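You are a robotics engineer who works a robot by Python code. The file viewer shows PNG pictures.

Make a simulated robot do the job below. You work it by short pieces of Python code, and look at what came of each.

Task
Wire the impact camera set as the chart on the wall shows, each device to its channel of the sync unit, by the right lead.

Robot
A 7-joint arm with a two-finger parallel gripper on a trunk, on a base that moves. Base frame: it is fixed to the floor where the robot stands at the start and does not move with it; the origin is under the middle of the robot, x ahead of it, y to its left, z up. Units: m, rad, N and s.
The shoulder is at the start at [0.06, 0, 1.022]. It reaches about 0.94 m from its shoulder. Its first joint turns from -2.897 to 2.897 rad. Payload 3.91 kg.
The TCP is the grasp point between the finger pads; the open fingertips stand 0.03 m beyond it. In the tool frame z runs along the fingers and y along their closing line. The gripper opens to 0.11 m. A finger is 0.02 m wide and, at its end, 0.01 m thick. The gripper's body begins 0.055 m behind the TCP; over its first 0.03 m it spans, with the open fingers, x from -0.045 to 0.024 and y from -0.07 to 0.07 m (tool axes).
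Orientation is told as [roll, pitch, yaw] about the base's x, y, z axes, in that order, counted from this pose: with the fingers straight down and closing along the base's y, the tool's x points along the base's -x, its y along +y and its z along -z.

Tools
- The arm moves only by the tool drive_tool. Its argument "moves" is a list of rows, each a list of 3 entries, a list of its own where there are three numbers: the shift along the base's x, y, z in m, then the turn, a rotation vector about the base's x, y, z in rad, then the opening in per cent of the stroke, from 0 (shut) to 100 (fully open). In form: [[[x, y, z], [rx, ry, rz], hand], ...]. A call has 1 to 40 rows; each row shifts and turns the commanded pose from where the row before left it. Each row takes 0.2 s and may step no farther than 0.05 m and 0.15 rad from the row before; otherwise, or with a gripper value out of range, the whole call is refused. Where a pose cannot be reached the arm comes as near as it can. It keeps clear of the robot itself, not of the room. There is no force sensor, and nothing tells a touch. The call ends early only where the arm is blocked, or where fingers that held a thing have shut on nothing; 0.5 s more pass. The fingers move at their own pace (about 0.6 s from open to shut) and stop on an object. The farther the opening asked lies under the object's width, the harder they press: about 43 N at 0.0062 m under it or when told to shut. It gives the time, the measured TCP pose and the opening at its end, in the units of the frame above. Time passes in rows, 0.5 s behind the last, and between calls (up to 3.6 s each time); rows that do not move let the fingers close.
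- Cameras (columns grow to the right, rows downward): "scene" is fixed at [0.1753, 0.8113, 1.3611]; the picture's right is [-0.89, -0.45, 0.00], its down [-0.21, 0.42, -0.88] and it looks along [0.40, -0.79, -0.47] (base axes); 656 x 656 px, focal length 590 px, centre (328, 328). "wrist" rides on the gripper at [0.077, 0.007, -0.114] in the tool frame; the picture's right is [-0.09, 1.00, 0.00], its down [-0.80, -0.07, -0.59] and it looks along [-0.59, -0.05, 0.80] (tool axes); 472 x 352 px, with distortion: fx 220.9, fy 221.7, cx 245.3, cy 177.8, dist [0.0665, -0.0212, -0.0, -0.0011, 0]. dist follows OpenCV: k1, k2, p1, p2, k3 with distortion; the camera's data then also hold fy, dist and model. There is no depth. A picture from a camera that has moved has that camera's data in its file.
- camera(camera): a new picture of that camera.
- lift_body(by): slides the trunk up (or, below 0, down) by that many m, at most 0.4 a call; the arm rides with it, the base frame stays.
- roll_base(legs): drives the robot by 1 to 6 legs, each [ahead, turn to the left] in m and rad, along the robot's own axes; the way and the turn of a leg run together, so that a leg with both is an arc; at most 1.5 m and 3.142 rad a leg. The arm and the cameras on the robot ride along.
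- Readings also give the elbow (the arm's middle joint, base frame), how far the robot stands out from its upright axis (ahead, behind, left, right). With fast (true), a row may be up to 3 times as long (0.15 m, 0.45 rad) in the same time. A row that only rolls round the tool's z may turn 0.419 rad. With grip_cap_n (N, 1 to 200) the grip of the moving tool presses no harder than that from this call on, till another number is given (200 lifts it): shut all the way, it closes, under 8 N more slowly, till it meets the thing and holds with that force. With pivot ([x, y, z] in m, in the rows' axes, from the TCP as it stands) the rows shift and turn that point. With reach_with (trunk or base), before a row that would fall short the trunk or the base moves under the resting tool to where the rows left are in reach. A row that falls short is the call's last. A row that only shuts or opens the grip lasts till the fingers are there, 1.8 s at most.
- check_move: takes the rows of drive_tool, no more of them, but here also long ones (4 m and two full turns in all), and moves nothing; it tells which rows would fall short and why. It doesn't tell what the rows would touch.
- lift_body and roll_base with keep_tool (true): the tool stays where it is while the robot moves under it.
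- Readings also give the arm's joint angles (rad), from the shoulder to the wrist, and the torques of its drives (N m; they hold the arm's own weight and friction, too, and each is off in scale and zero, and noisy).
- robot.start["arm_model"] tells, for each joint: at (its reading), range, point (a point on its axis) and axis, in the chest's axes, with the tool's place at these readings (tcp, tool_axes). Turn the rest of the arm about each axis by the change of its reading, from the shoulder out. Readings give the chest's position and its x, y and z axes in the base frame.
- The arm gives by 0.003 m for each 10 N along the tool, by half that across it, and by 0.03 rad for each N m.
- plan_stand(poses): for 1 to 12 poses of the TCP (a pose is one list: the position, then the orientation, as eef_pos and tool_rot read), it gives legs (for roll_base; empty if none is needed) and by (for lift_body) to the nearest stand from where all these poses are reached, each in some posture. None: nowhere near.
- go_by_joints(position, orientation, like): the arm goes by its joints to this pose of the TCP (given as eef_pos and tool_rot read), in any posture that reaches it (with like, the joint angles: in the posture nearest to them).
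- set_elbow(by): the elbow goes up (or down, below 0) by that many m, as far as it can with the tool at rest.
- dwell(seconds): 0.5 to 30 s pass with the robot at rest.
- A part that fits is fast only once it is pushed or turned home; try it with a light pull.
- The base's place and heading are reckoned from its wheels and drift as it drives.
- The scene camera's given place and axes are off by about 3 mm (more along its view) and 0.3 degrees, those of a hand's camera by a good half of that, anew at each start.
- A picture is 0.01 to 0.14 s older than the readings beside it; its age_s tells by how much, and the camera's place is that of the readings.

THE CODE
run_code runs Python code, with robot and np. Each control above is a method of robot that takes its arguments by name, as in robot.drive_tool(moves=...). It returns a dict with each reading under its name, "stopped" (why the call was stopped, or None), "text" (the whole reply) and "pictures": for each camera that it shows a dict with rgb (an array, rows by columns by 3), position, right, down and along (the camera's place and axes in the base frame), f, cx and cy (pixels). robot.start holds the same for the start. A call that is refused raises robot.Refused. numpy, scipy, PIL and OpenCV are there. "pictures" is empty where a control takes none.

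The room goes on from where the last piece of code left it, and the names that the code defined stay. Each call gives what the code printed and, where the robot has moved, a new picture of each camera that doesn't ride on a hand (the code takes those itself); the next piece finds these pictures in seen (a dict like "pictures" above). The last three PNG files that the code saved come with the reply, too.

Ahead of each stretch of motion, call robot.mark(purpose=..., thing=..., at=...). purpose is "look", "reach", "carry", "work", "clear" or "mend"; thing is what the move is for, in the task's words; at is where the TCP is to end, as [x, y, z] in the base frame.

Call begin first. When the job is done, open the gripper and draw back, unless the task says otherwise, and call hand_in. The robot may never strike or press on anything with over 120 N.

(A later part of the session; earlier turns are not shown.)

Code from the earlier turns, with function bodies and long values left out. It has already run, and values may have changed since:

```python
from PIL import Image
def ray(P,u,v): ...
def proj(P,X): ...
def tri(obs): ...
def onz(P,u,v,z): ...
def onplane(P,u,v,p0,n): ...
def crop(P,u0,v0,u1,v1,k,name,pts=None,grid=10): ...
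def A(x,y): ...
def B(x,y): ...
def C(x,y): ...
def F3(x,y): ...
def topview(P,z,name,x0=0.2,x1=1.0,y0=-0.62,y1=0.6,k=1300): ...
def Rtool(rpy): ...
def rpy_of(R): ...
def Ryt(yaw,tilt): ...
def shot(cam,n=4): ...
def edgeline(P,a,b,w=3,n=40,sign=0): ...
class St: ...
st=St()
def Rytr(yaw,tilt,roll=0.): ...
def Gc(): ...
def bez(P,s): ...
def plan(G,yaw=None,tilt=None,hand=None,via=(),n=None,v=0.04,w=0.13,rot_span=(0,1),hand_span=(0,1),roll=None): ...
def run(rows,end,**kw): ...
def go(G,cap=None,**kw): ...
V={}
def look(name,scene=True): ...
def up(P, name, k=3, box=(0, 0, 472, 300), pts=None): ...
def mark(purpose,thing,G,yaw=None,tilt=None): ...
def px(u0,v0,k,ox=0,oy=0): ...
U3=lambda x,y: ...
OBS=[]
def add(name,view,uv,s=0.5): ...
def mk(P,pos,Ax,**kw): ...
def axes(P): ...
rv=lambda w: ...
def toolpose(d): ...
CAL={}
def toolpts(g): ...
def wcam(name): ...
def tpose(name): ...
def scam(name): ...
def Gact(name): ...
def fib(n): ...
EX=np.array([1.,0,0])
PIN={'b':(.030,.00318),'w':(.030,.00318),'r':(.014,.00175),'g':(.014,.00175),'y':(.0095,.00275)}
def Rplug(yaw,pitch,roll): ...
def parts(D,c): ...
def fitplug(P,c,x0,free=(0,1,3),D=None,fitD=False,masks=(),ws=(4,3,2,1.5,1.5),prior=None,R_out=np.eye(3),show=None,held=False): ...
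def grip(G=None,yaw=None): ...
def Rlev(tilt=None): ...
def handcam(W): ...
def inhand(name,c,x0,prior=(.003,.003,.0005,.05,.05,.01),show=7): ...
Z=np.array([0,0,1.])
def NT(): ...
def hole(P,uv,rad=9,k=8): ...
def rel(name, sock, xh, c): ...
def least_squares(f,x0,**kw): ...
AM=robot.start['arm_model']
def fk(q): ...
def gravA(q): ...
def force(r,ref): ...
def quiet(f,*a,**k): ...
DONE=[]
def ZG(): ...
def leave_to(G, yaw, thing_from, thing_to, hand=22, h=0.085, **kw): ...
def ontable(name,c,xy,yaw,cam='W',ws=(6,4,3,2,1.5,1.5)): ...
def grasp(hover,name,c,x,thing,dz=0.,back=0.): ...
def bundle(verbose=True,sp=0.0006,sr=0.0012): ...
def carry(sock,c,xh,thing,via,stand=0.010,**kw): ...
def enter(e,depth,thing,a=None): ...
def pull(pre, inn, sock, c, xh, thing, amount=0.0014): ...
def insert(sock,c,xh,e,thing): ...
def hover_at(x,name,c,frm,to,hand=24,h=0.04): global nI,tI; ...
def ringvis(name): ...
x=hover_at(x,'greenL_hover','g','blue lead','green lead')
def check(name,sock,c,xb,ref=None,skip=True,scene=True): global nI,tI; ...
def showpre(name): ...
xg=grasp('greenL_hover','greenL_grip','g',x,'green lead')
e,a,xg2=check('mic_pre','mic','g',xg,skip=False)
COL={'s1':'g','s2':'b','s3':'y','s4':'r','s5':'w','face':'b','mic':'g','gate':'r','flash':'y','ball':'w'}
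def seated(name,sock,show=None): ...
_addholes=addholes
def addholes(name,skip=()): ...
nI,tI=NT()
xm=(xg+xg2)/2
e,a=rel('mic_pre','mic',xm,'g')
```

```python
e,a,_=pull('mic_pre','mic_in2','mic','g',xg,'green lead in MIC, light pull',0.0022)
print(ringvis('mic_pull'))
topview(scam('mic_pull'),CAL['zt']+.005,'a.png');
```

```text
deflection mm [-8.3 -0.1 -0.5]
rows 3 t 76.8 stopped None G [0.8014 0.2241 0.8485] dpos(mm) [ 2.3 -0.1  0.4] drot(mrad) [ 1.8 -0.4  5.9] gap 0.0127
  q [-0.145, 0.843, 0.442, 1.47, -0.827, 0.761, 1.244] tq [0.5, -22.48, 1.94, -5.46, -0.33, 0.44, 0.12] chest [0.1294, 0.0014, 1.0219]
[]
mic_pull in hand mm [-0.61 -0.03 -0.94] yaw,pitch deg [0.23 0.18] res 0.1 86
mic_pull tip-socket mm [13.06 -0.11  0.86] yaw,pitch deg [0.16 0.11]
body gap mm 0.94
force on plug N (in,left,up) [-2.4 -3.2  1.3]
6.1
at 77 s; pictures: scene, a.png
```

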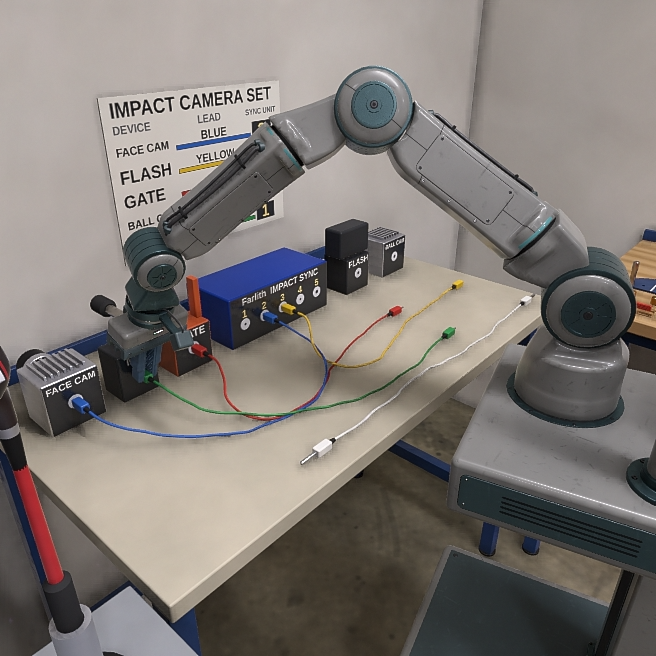

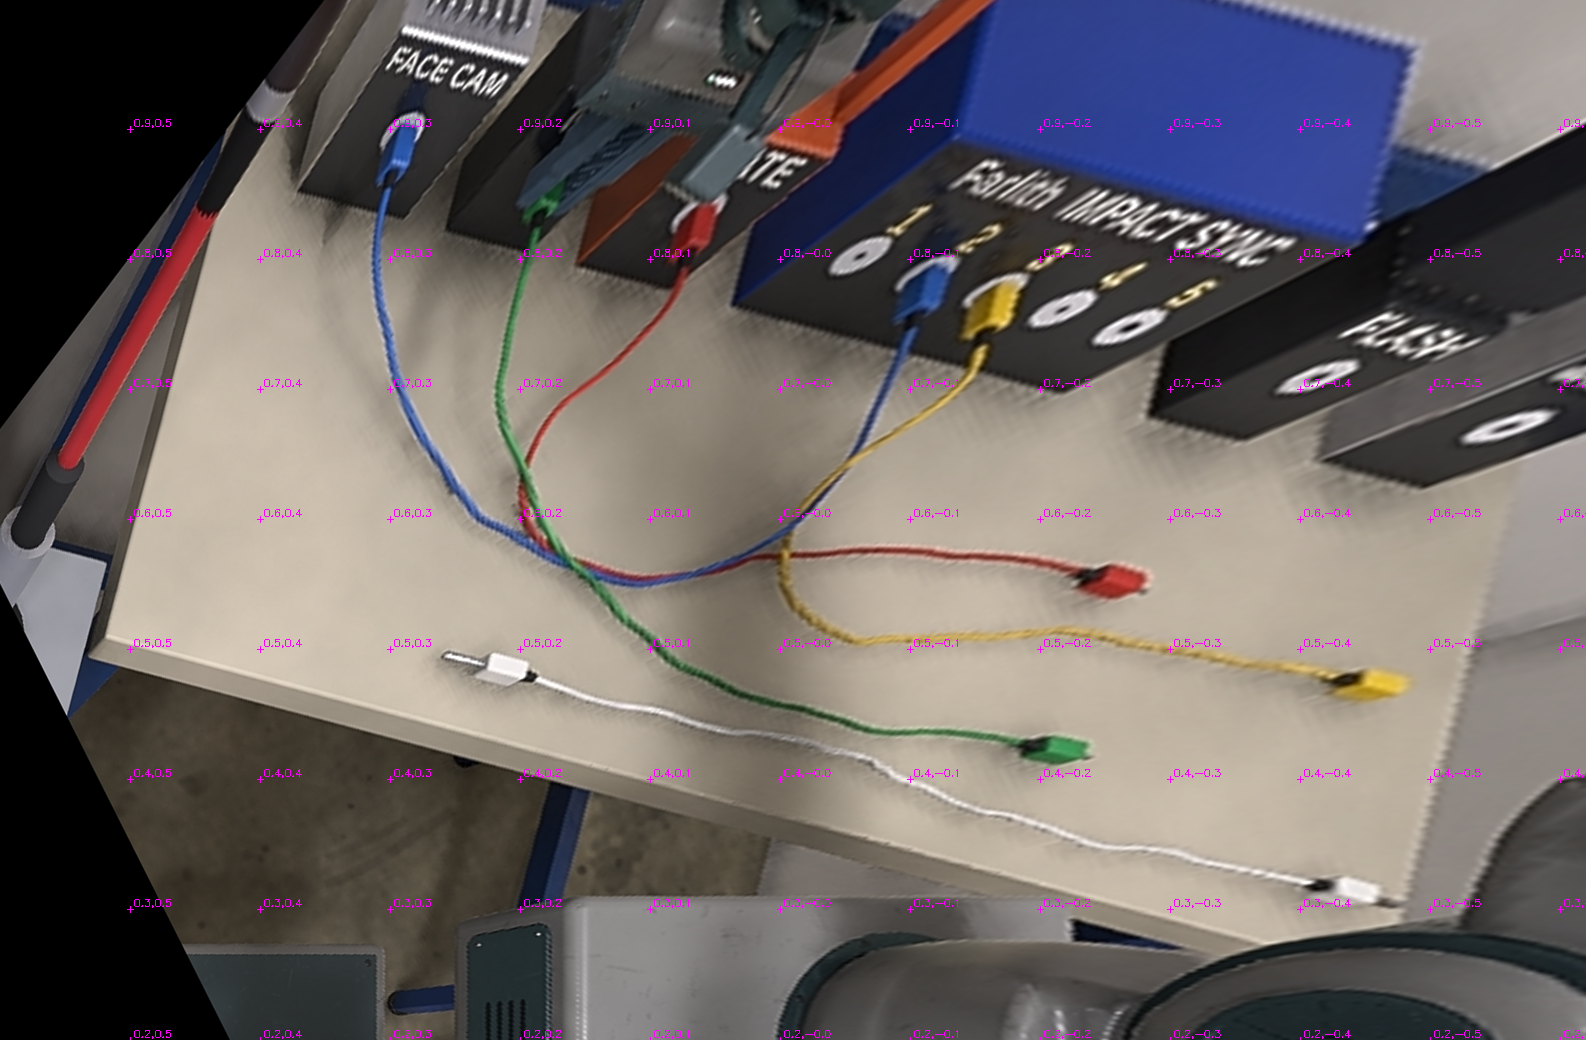

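```python
DONE.append('mic')
x,_=ontable('mic_pull','g',CAL['X']['p_gRc'],np.radians(-102.2),'S'); print(CAL['X']['p_gRc'])
x=hover_at(x,'greenR_hover','g','green lead','green lead')
```

```text
mic_pull g [ 0.423  -0.2093  0.8097] -102.24 0.15 48
[ 0.4234 -0.2106  0.8097]
rows 1 t 77.4 stopped None G [0.8014 0.2241 0.8485] dpos(mm) [ 1.9  1.6 -0.1] drot(mrad) [ 3.7 -0.9  7.6] gap 0.0265
  q [-0.145, 0.84, 0.44, 1.475, -0.829, 0.757, 1.248] tq [-0.19, -22.3, 2.58, -6.01, -0.32, 0.02, 0.07] chest [0.1292, 0.0014, 1.0219]
would fall short: row 20, 22 (row 20: joint 4 at its end (1 is at the shoulder); short by 0.01 m and 0.035 rad; another posture of the arm reaches the last pose; with reach_with the robot looks for a place from which the rows are in reach)
Traceback (most recent call last):
  File "code49", line 4, in <module>
    x=hover_at(x,'greenR_hover','g','green lead','green lead')
  File "code41", line 6, in hover_at
    leave_to(x[:3]+Z*h-d*0.008,x[3],frm,to,hand=hand)
    ~~~~~~~~^^^^^^^^^^^^^^^^^^^^^^^^^^^^^^^^^^^^^^^^^
  File "code28", line 10, in leave_to
    c=robot.check_move(moves=rows)['text']; print(c); assert c.startswith('every')
                                                             ~~~~~~~~~~~~^^^^^^^^^
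AssertionError
at 77 s; pictures: scene
```

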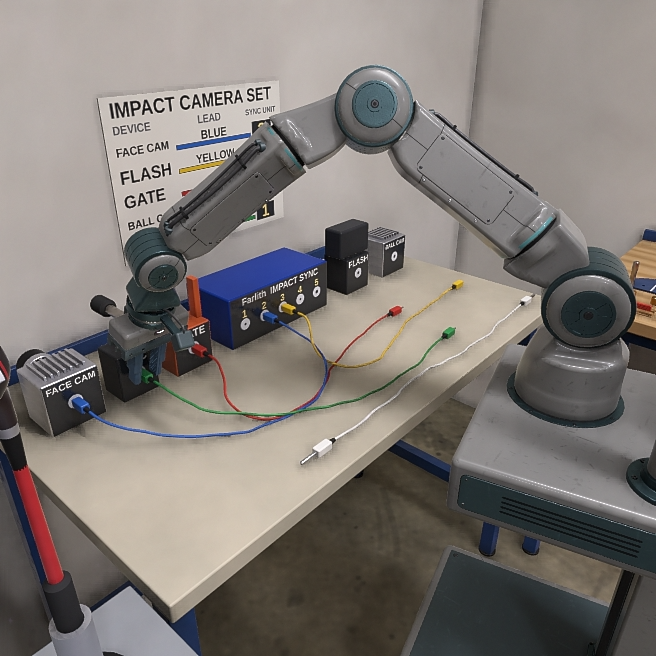

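```python
for q4 in(2.3,2.45,2.5656):
    q=list(AM['at']); q[3]=q4; pts=fk(q)[0]; print(q4,np.linalg.norm(pts[5]-pts[1]))
x=np.array([*CAL['X']['p_gRc'],np.radians(-102.2),0,0]); d=np.array([np.cos(x[3]),np.sin(x[3]),0])
g0=Gc(); G=x[:3]+Z*0.04-d*0.002
rows,end=plan(G,yaw=x[3],via=[g0+Z*0.085-nI*0.035,(g0+G)/2+nI*0.02+Z*0.05,G+Z*0.04+nI*0.05],rot_span=(0.2,1))
p=st.p.copy();R=st.R.copy();ds=[]
for r_ in rows:
    p=p+r_[0];R=rv(np.array(r_[1]))@R; ds.append(np.linalg.norm(p-R[:,2]*.205-[.189,0,1.022]))
print(np.round(ds,3))
print(robot.check_move(moves=rows+[[[0,0,-0.02],[0,0,0],24.]]*2)['text'])
```

```text
2.3 0.36824347407962293
2.45 0.319828556215386
2.5656 0.28133052187966495
[0.589 0.586 0.582 0.575 0.565 0.552 0.538 0.52  0.5   0.478 0.454 0.43
 0.406 0.383 0.362 0.344 0.33  0.318 0.309 0.303 0.298 0.295 0.293 0.291
 0.29  0.288 0.287]
every row is in reach
at 77 s; pictures: scene
```

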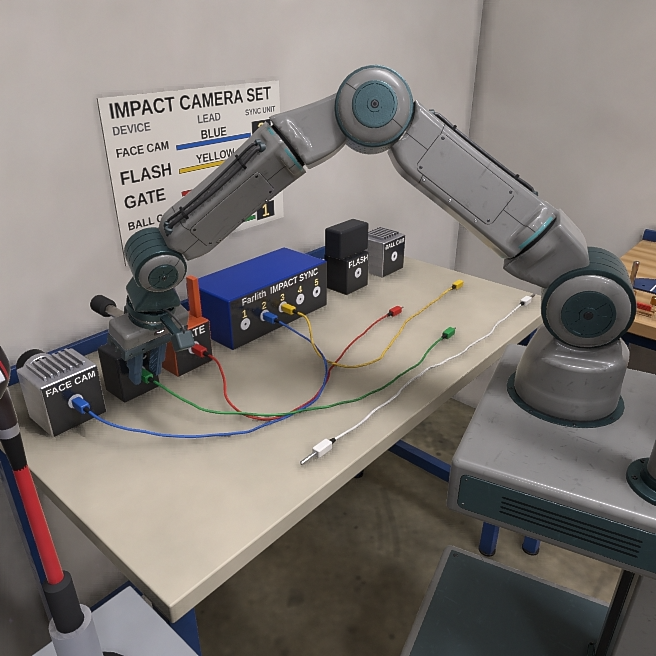

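```python
mark('reach','green lead',G,x[3]); run(rows,end)
def hoverlook(name,c,x,pt,extra=()):
    global nI,tI
    W=quiet(look,name); addholes(name,skip=tuple('s_'+s for s in DONE))
    x2,im=ontable(name,c,x[:2],x[3]); add(pt,name,proj(wcam(name),x2[:3]),.2)
    for cc,pp_,yy in extra:
        x3,_=ontable(name,cc,CAL['X'][pp_],yy); add(pp_,name,proj(wcam(name),x3[:3]),.25)
    bundle(name); nI,tI=NT()
    x2,im=ontable(name,c,x2[:2],x2[3])
    Image.fromarray(np.hstack([im[::-1,::-1][15:615],up(W,None,2)])).save('b.png'); return x2
x=hoverlook('greenR_hover','g',x,'p_gRc')
```

```text
rows 27 t 83.2 stopped None G [ 0.4238 -0.2086  0.8497] dpos(mm) [ 1.5  0.8 -0.1] drot(mrad) [ 5.5 -3.1  2.4] gap 0.0265
  q [0.363, 0.241, -0.129, 2.546, -0.88, 0.394, 2.124] tq [0.14, -10.86, -0.23, -3.23, -0.11, 0.35, -0.02] chest [0.1291, 0.0011, 1.0216]
[('s_ball', [0.2, -0.3], 21)]
greenR_hover g [ 0.4235 -0.2105  0.8097] -102.14 0.14 146
cost 52.4 n 306 zt,hp,hs,yaw,d,pitch [ 0.8043  0.0054  0.043  -0.2585  0.735   0.05  ]
greenR_hover rms 0.01 [] [-0.1 -0.1  0.1 -0.1 -0.1 -0.2]
greenR_hover g [ 0.4234 -0.2106  0.8097] -102.14 0.14 146
at 83 s; pictures: scene, b.png
```

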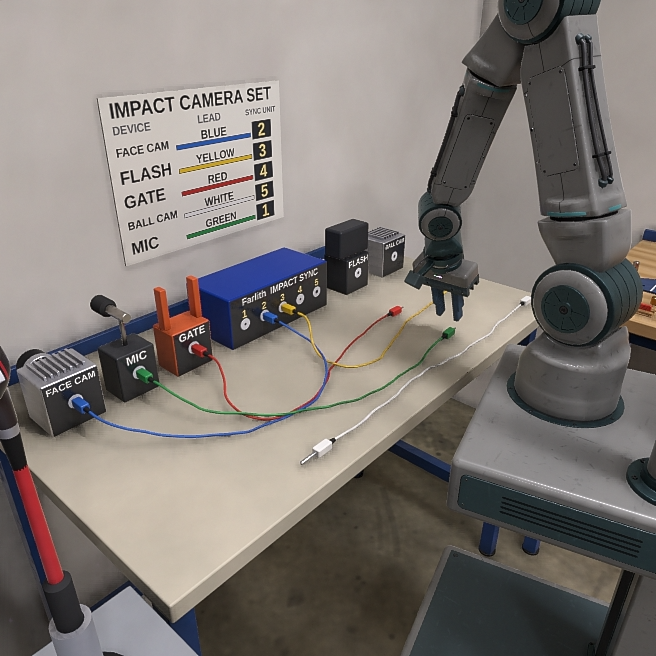

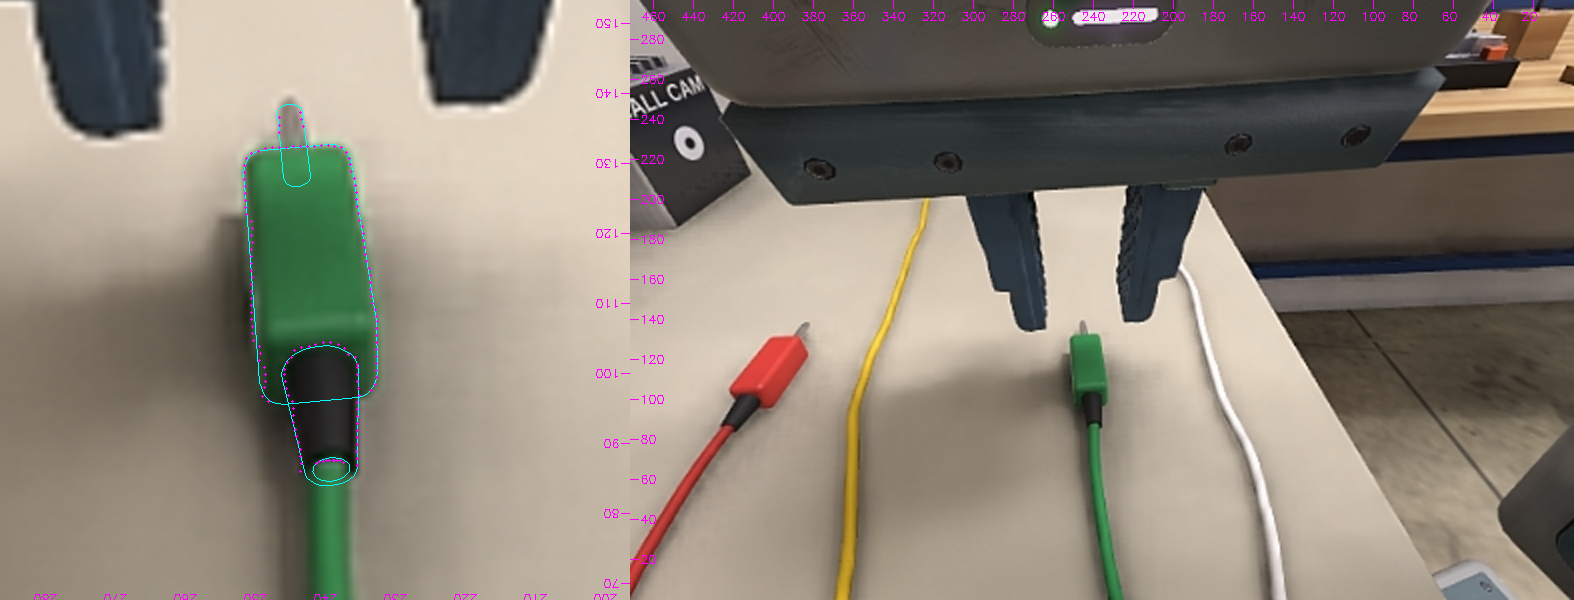

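```python
xg=grasp('greenR_hover','greenR_grip','g',x,'green lead')
assert 0.0115<st.r['finger_gap']<0.0145 and abs(xg[0])<0.002 and not st.r['stopped']
carry('s1','g',xg,'green lead to channel 1',lambda g0,G:[g0+Z*0.13+nI*0.03,(g0+G)/2+Z*0.17+nI*0.04,G-nI*0.035+Z*0.08])
e,a,xg2=check('s1_pre','s1','g',xg,skip=False); showpre('s1_pre')
```

```text
off [1.2619 0.5094 0.3585]
rows 7 t 85.1 stopped None G [ 0.4221 -0.2112  0.8104] dpos(mm) [-0.4  1.1  0.3] drot(mrad) [ 5.5 -3.1  3.1] gap 0.0128
  q [0.246, 0.382, -0.267, 2.56, -1.122, 0.26, 2.393] tq [0.26, -11.87, -0.8, -2.42, -0.09, 0.35, 0.01] chest [0.1291, 0.0011, 1.0217]
z0 -0.0012395001589168841
greenR_grip in hand mm [ 0.63 -0.26 -1.48] yaw,pitch deg [0.16 0.03] res 0.12 87
every row is in reach
rows 20 t 89.5 stopped None G [0.7208 0.0082 0.8487] dpos(mm) [ 2.8  1.9 -0.4] drot(mrad) [-1.3  2.5  2.8] gap 0.0126
  q [0.18, 0.553, 0.3, 1.991, -0.77, 0.379, 0.997] tq [-0.31, -17.72, 1.03, -5.16, -0.29, -0.17, 0.12] chest [0.1292, 0.0012, 1.0217]
[('s_s1', [0.3, 0.4], 20), ('s_s4', [-0.1, 0.2], 19), ('s_s5', [-0.3, 0.2], 48)]
s1_pre in hand mm [ 0.51 -0.02 -1.25] yaw,pitch deg [0.22 0.2 ] res 0.13 92
s1_pre tip-socket mm [-8.86  0.97  0.12] yaw,pitch deg [0.14 0.06]
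body gap mm 22.86
at 90 s; pictures: scene, a.png, b.png
```

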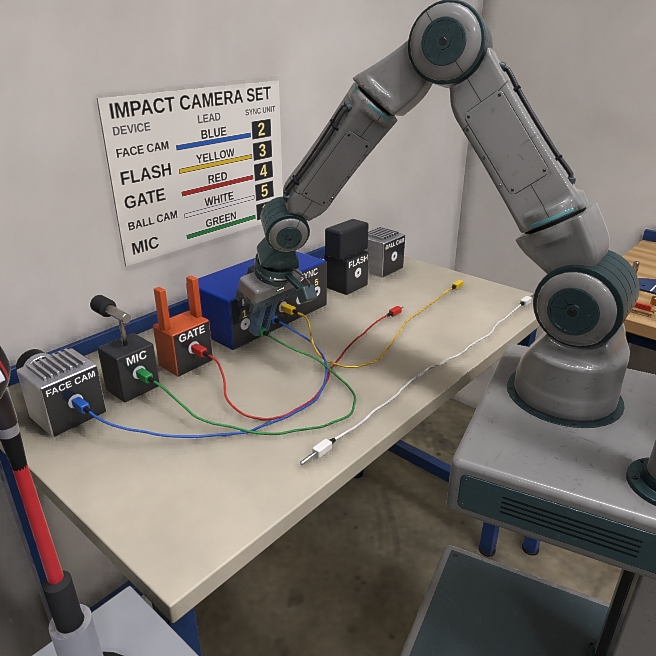

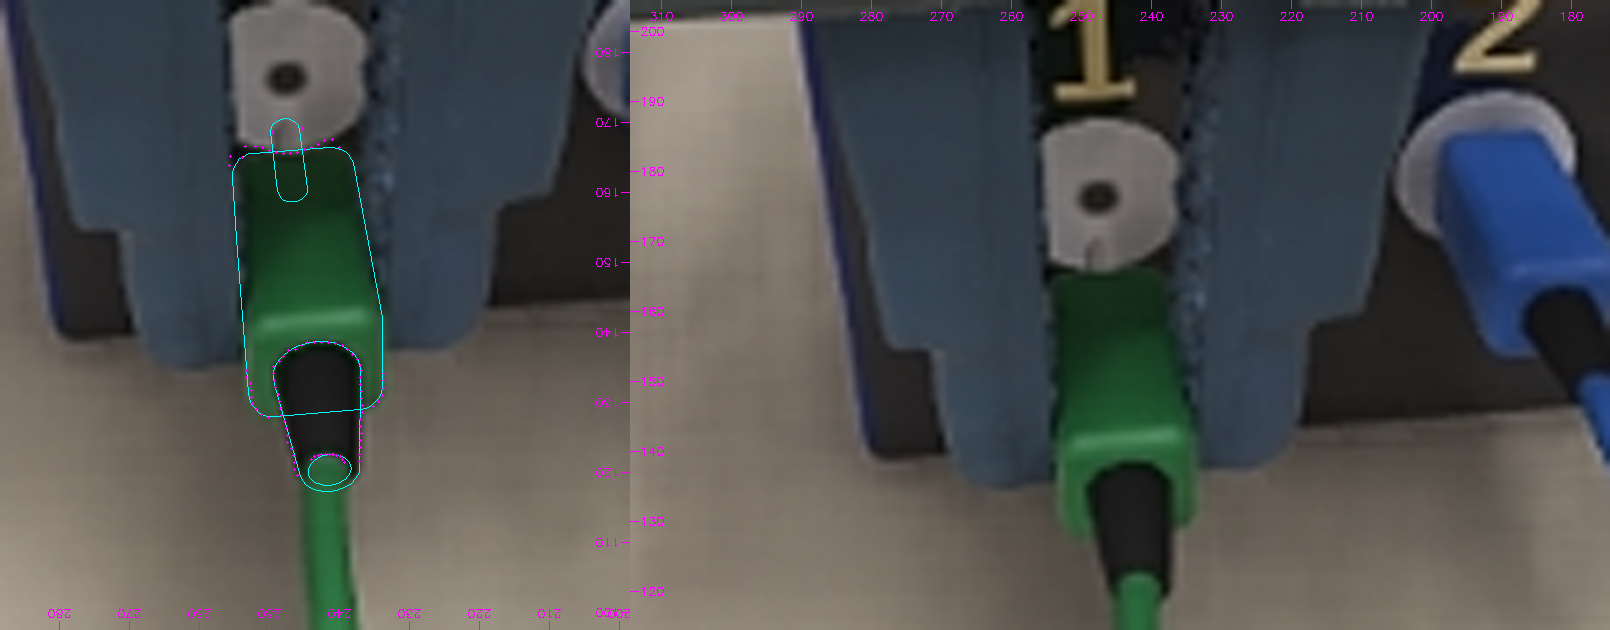

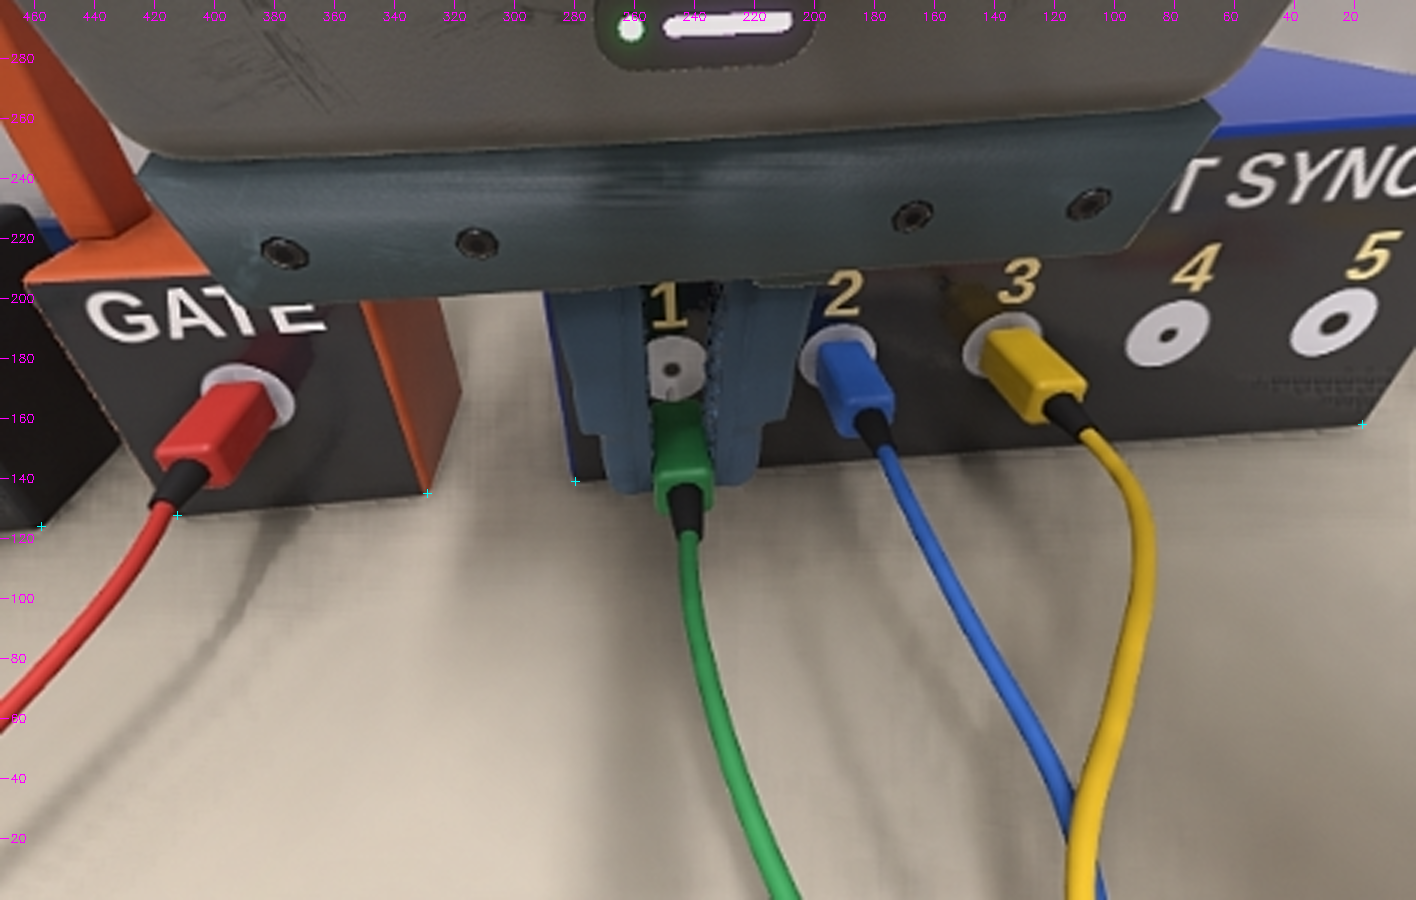

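```python
def plug_in(sock,c,xh,xh2,what):
    xm=(xh+xh2)/2; xm[3]=0; xm[1]=xh2[1]; e,a=rel(sock+'_pre',sock,xm,c)
    if not insert(sock,c,xh,e,what): return False
    rv_=ringvis(sock+'_in2'); e2,_=rel(sock+'_in2',sock,xm,c); print('ring',rv_)
    if PIN[c][0]-e2[0]>0.0011: print('NOT HOME?'); return False
    a_=np.array(Image.open('a.png'))[:,630:]
    e3,a,_=pull(sock+'_pre',sock+'_in2',sock,c,xh,what+', light pull',0.0022); print('ring',ringvis(sock+'_pull'))
    Image.fromarray(np.hstack([a_[:,100:880],np.array(Image.open('a.png'))[:,730:1510]])).save('a.png')
    return True
plug_in('s1','g',xg,xg2,'green lead into channel 1')
```

```text
s1_pre tip-socket mm [-8.8   0.97 -0.04] yaw,pitch deg [ 0.14 -0.02]
rows 5 t 90.8 stopped None G [0.7339 0.0037 0.849 ] dpos(mm) [1.6 2.1 0.3] drot(mrad) [0.4 5.1 4.1] gap 0.0126
  q [0.204, 0.576, 0.319, 1.95, -0.75, 0.403, 0.956] tq [1.6, -17.97, 0.57, -6.12, -0.33, -0.11, 0.07] chest [0.129, 0.0013, 1.0217]
[('s_s4', [0.6, 0.7], 21), ('s_s5', [0.6, 0.7], 53)]
s1_in1 in hand mm [ 0.38 -0.   -1.39] yaw,pitch deg [ 0.23 -0.39] res 0.12 94
s1_in1 tip-socket mm [3.53 0.33 0.41] yaw,pitch deg [ 0.24 -0.66]
body gap mm 10.47
force on plug N (in,left,up) [ 2.8 -1.6 -1. ]
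rows 5 t 92.0 stopped None G [ 0.7503 -0.0006  0.8505] dpos(mm) [-5.2  3.2 -1.8] drot(mrad) [ 3.  18.9  6.8] gap 0.0126
  q [0.227, 0.606, 0.346, 1.897, -0.723, 0.443, 0.911] tq [3.13, -21.1, -0.38, -12.63, -1.46, -2.11, 0.09] chest [0.1268, 0.0008, 1.0207]
[('s_s4', [-0.5, -0.1], 22)]
s1_in2 in hand mm [ 0.09  0.   -1.4 ] yaw,pitch deg [ 0.22 -1.12] res 0.09 75
s1_in2 tip-socket mm [13.57  0.21 -0.15] yaw,pitch deg [ 0.25 -2.19]
body gap mm 0.43
force on plug N (in,left,up) [16.3 -0.8 -0.6]
s1_in2 tip-socket mm [14.07  0.19  0.5 ] yaw,pitch deg [ 0.25 -0.97]
ring 5.8
deflection mm [-7.9  0.1 -0.9]
rows 3 t 92.9 stopped None G [0.7406 0.0021 0.8494] dpos(mm) [ 3.7  0.2 -0.7] drot(mrad) [ 1.3 -2.4  4.1] gap 0.0126
  q [0.204, 0.592, 0.318, 1.922, -0.745, 0.405, 0.944] tq [0.34, -17.99, 0.72, -2.99, 0.01, 1.0, 0.16] chest [0.1295, 0.0018, 1.0213]
[('s_s4', [-0.7, -0.1], 23)]
s1_pull in hand mm [-0.01 -0.01 -1.37] yaw,pitch deg [ 0.23 -1.31] res 0.12 79
s1_pull tip-socket mm [13.49  0.23 -0.01] yaw,pitch deg [ 0.18 -1.21]
body gap mm 0.51
force on plug N (in,left,up) [-5.3 -2.5  0.9]
ring 6.2
at 93 s; pictures: scene, a.png
```

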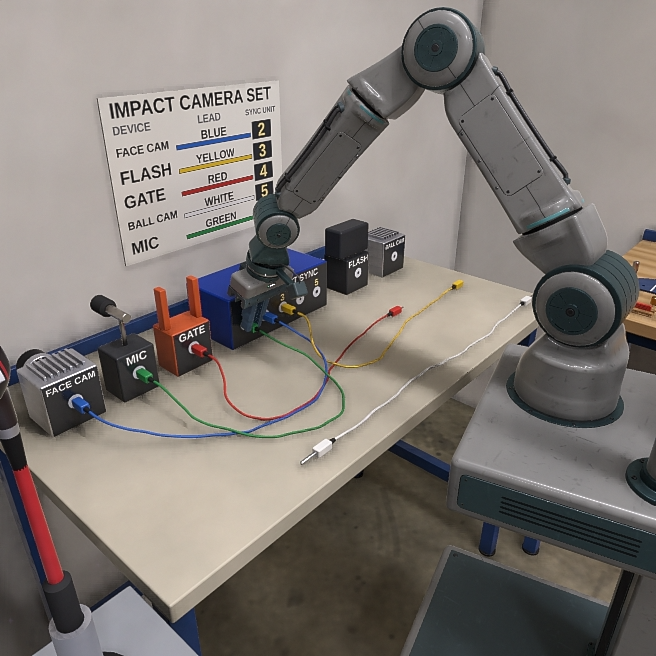

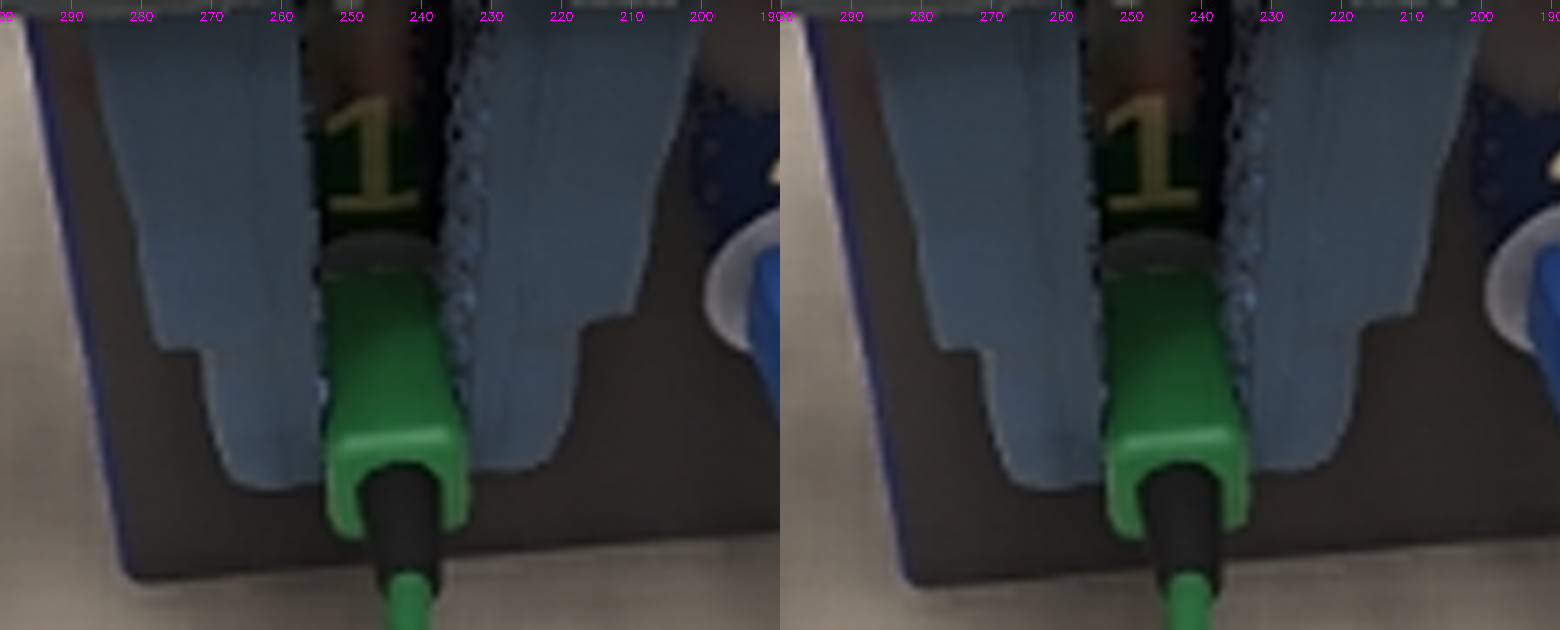

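```python
DONE.append('s1')
x,_=ontable('s1_pull','r',CAL['X']['p_rRc'],np.radians(-104.2),'S'); print(CAL['X']['p_rRc'])
d=np.array([np.cos(x[3]),np.sin(x[3]),0])
leave_to(x[:3]+Z*0.04-d*0.006,np.radians(-104.2),'green lead','red lead',hand=24,h=0.1)
x=hoverlook('redR_hover','r',x,'p_rRc')
```

```text
s1_pull r [ 0.5523 -0.2534  0.8096] -106.3 0.16 48
[ 0.5521 -0.254   0.8095]
rows 1 t 93.6 stopped None G [0.7406 0.0021 0.8494] dpos(mm) [0.4 2.1 0.4] drot(mrad) [-4.3  2.2  5.7] gap 0.0267
  q [0.202, 0.588, 0.318, 1.925, -0.744, 0.412, 0.944] tq [0.0, -18.12, 1.85, -5.38, -0.1, -0.06, 0.01] chest [0.129, -0.0002, 1.0216]
every row is in reach
rows 20 t 98.1 stopped None G [ 0.554  -0.2476  0.8496] dpos(mm) [ 1.5  1.6 -0.3] drot(mrad) [-0.2 -0.9 -1. ] gap 0.0267
  q [0.33, 0.469, -0.103, 2.119, -0.572, 0.571, 1.888] tq [-0.09, -16.25, -0.7, -4.31, -0.33, 0.09, 0.03] chest [0.129, -0.0002, 1.0214]
[('s_flash', [0.6, -0.6], 32)]
redR_hover r [ 0.5533 -0.2541  0.8096] -106.88 0.14 139
cost 67.4 n 348 zt,hp,hs,yaw,d,pitch [ 0.8041  0.0054  0.043  -0.2585  0.7351  0.05  ]
redR_hover rms 0.07 [] [-0.7  0.4  0.5 -0.1 -0.2 -0.2]
rolled rms 0.24 [('p_yL', array([-1. , -0.3]))] [ 0.3 -0.3  0.  -0.3 -0.6  0.1]
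redR_hover r [ 0.5525 -0.2542  0.8095] -106.9 0.12 139
at 98 s; pictures: scene, b.png
```

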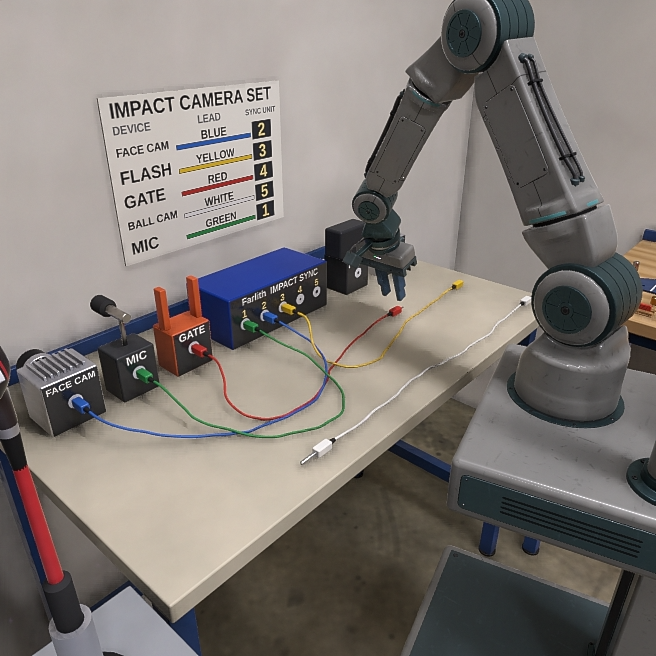

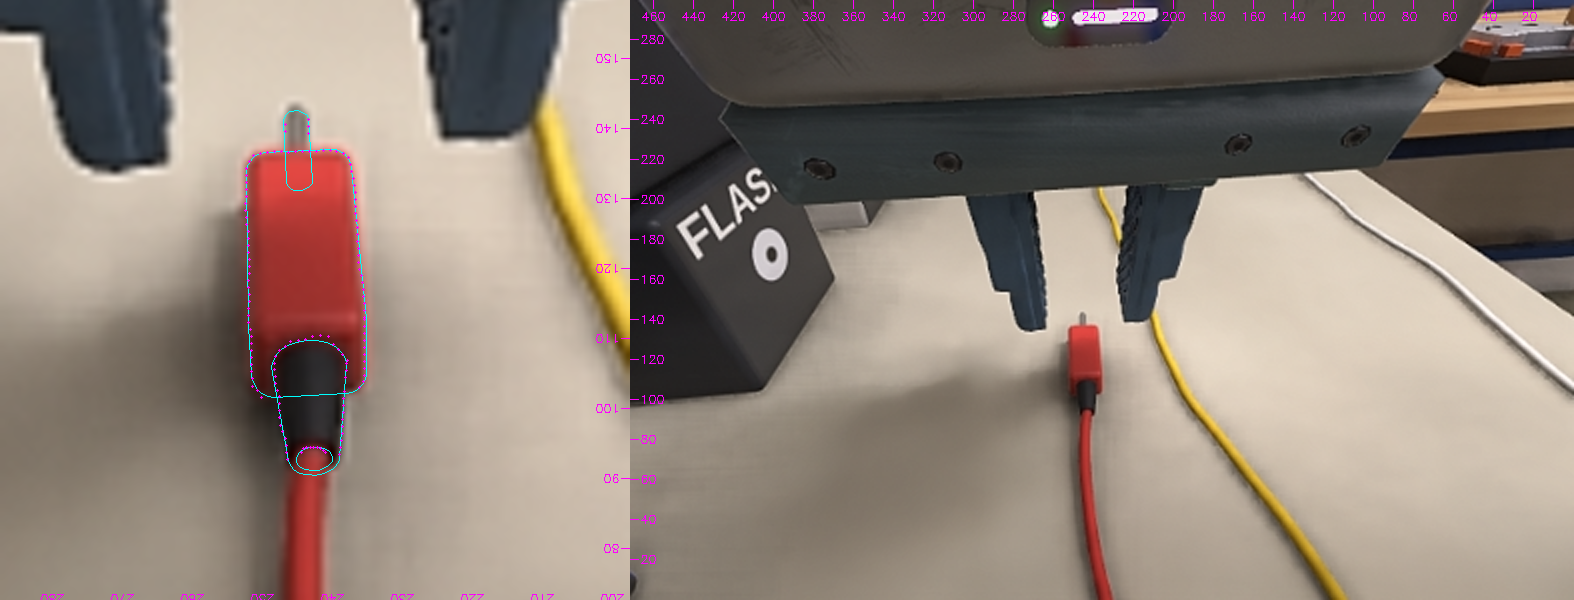

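```python
OBS[:]=[o for o in OBS if not(o[0]=='p_rRc' and o[1]=='redR_hover')]
xr=grasp('redR_hover','redR_grip','r',x,'red lead')
assert 0.0115<st.r['finger_gap']<0.0145 and abs(xr[0])<0.002 and not st.r['stopped']
carry('s4','r',xr,'red lead to channel 4',lambda g0,G:[g0+Z*0.08,(g0+G)/2+Z*0.08-nI*0.015,G-nI*0.04+Z*0.03],rot_span=(0.08,0.85))
e,a,xr2=check('s4_pre','s4','r',xr,skip=False); showpre('s4_pre')
```

```text
off [0.8573 1.5589 0.0536]
rows 7 t 99.8 stopped None G [ 0.5516 -0.2557  0.8105] dpos(mm) [ 0.7  1.  -0.7] drot(mrad) [0.6 1.8 5.9] gap 0.0129
  q [0.311, 0.567, -0.15, 2.114, -0.592, 0.489, 1.951] tq [-0.3, -17.33, -0.93, -3.92, -0.25, 0.18, 0.06] chest [0.1291, -0.0003, 1.0214]
z0 -0.0007640412591718437
redR_grip in hand mm [-0.45 -0.21 -1.21] yaw,pitch deg [0.16 0.12] res 0.1 95
every row is in reach
rows 22 t 104.6 stopped None G [ 0.6836 -0.1371  0.8483] dpos(mm) [ 1.4  1.2 -2.1] drot(mrad) [-0.9  0.3  1.1] gap 0.0129
  q [0.599, 0.529, 0.396, 2.073, -0.723, 0.286, 0.642] tq [-0.2, -16.49, 1.76, -4.96, -0.12, -0.23, 0.1] chest [0.1292, -0.0004, 1.0219]
[('s_flash', [-0.4, -0.0], 38), ('s_s4', [-0.5, 0.1], 20), ('s_s5', [-0.4, 0.1], 50)]
s4_pre in hand mm [-0.35  0.05 -1.18] yaw,pitch deg [0.22 0.41] res 0.11 92
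s4_pre tip-socket mm [-9.08 -0.18 -0.71] yaw,pitch deg [-0.12  0.36]
body gap mm 23.08
at 105 s; pictures: scene, a.png, b.png
```

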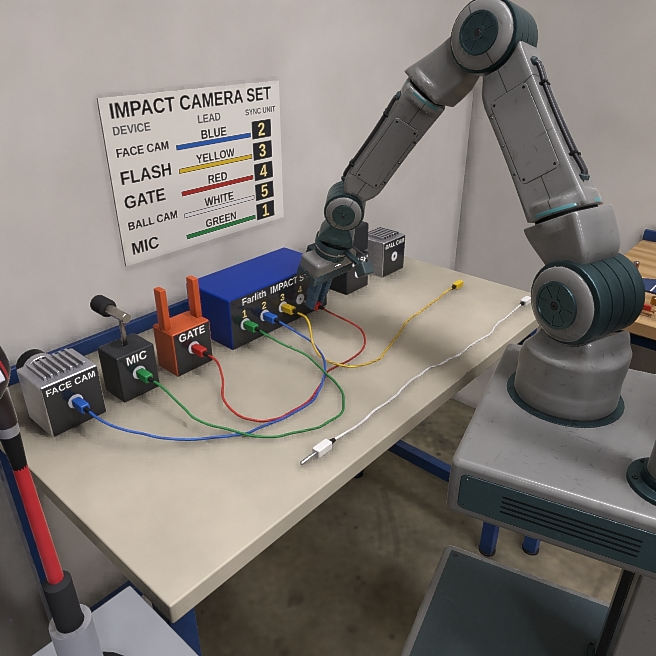

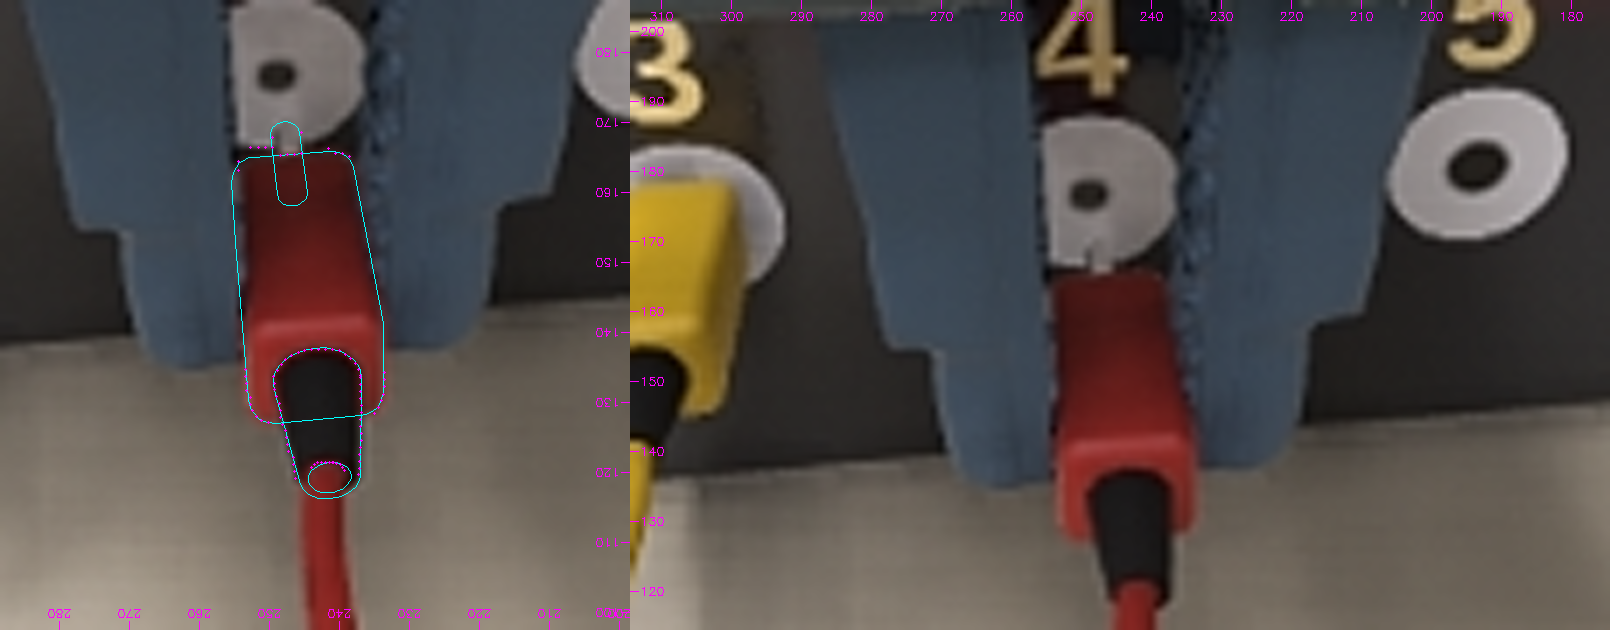

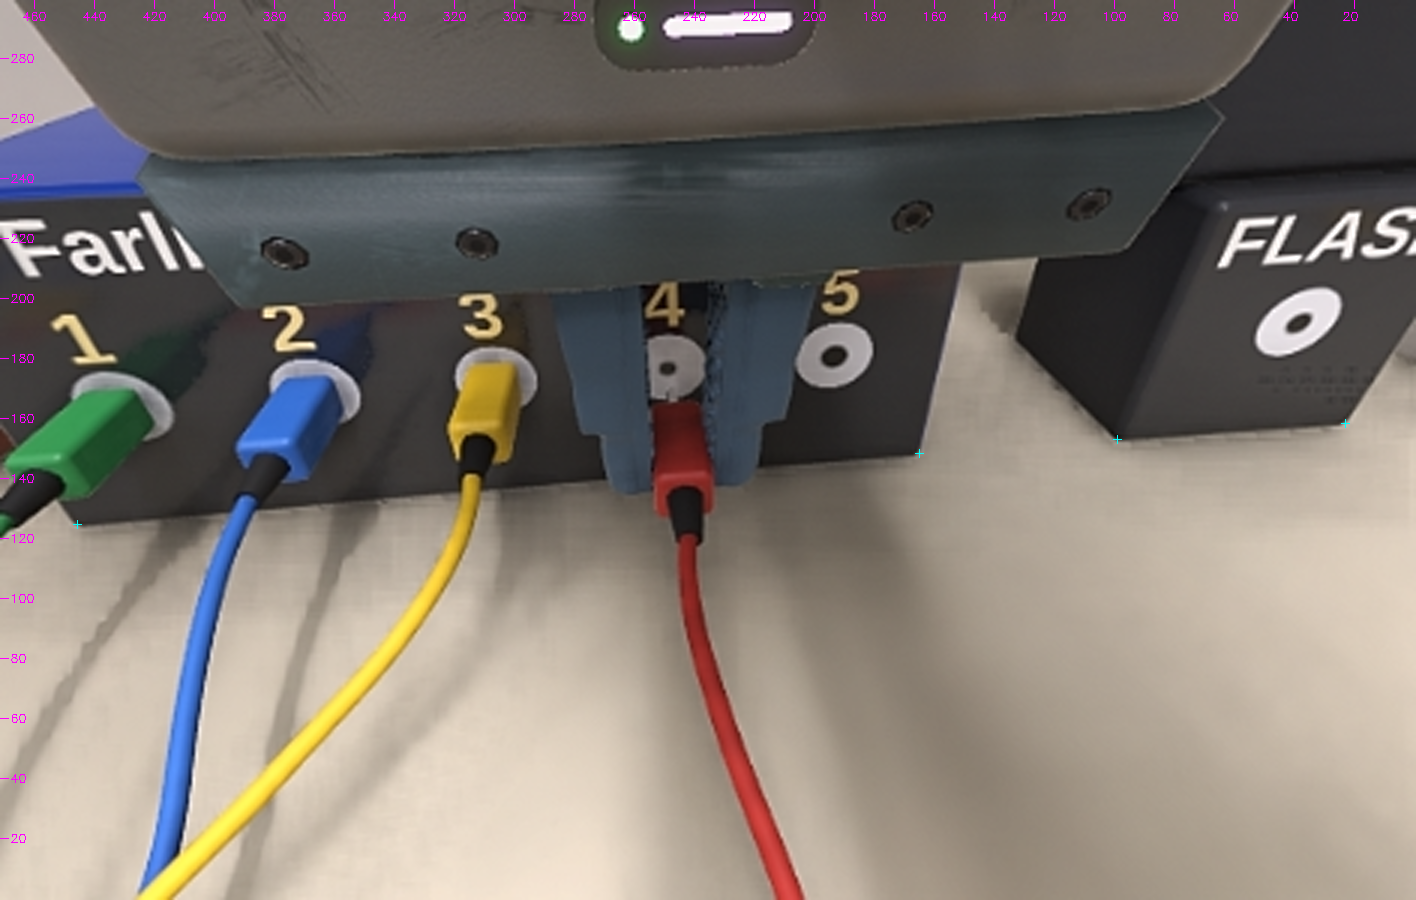

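```python
plug_in('s4','r',xr,xr2,'red lead into channel 4')
```

```text
s4_pre tip-socket mm [-9.13 -0.18 -0.79] yaw,pitch deg [-0.12  0.21]
rows 5 t 105.9 stopped None G [ 0.6974 -0.1405  0.8494] dpos(mm) [ 0.7  0.5 -0.9] drot(mrad) [-1.   3.4 -1.2] gap 0.0129
  q [0.602, 0.552, 0.41, 2.026, -0.707, 0.321, 0.623] tq [-0.37, -17.66, 3.14, -6.38, -0.16, -0.8, 0.04] chest [0.129, -0.0004, 1.0218]
[('s_flash', [-0.2, 0.7], 40), ('s_s5', [-0.4, 0.7], 53)]
s4_in1 in hand mm [-0.54  0.05 -1.21] yaw,pitch deg [ 0.22 -0.07] res 0.11 96
s4_in1 tip-socket mm [2.98 0.31 0.69] yaw,pitch deg [-0.24 -0.29]
body gap mm 11.02
force on plug N (in,left,up) [2.2 1.2 1. ]
rows 5 t 107.1 stopped None G [ 0.7138 -0.1448  0.8509] dpos(mm) [-5.3  2.4 -2.4] drot(mrad) [ 1.5 20.4  0.2] gap 0.0129
  q [0.616, 0.583, 0.436, 1.972, -0.686, 0.374, 0.59] tq [-0.33, -20.79, 4.01, -13.14, -0.81, -3.61, 0.05] chest [0.1281, 0.0001, 1.022]
[('s_flash', [0.9, -0.2], 42), ('s_s5', [0.1, -0.2], 55)]
s4_in2 in hand mm [-0.61  0.04 -1.23] yaw,pitch deg [ 0.22 -0.29] res 0.13 90
s4_in2 tip-socket mm [13.54  0.28  0.4 ] yaw,pitch deg [-0.17 -1.51]
body gap mm 0.46
force on plug N (in,left,up) [16.1  1.1  1.6]
s4_in2 tip-socket mm [13.77  0.29  0.71] yaw,pitch deg [-0.16 -0.95]
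ring 6.6
deflection mm [-8.2  0.3 -0.5]
rows 3 t 107.9 stopped None G [ 0.7038 -0.1419  0.8501] dpos(mm) [ 3.4  0.7 -0.9] drot(mrad) [-2.1 -0.4 -0.2] gap 0.0129
  q [0.602, 0.569, 0.412, 1.997, -0.7, 0.332, 0.611] tq [-1.02, -18.34, 3.15, -3.89, 0.03, -0.02, 0.02] chest [0.1296, -0.0009, 1.0223]
[('s_flash', [-0.2, -0.1], 43), ('s_s5', [0.2, -0.2], 57)]
s4_pull in hand mm [-0.57  0.04 -1.24] yaw,pitch deg [ 0.22 -0.15] res 0.15 92
s4_pull tip-socket mm [13.54  0.29  0.59] yaw,pitch deg [-0.15 -0.15]
body gap mm 0.46
force on plug N (in,left,up) [-4.6  1.7  3.7]
ring 6.7
at 108 s; pictures: scene, a.png
```

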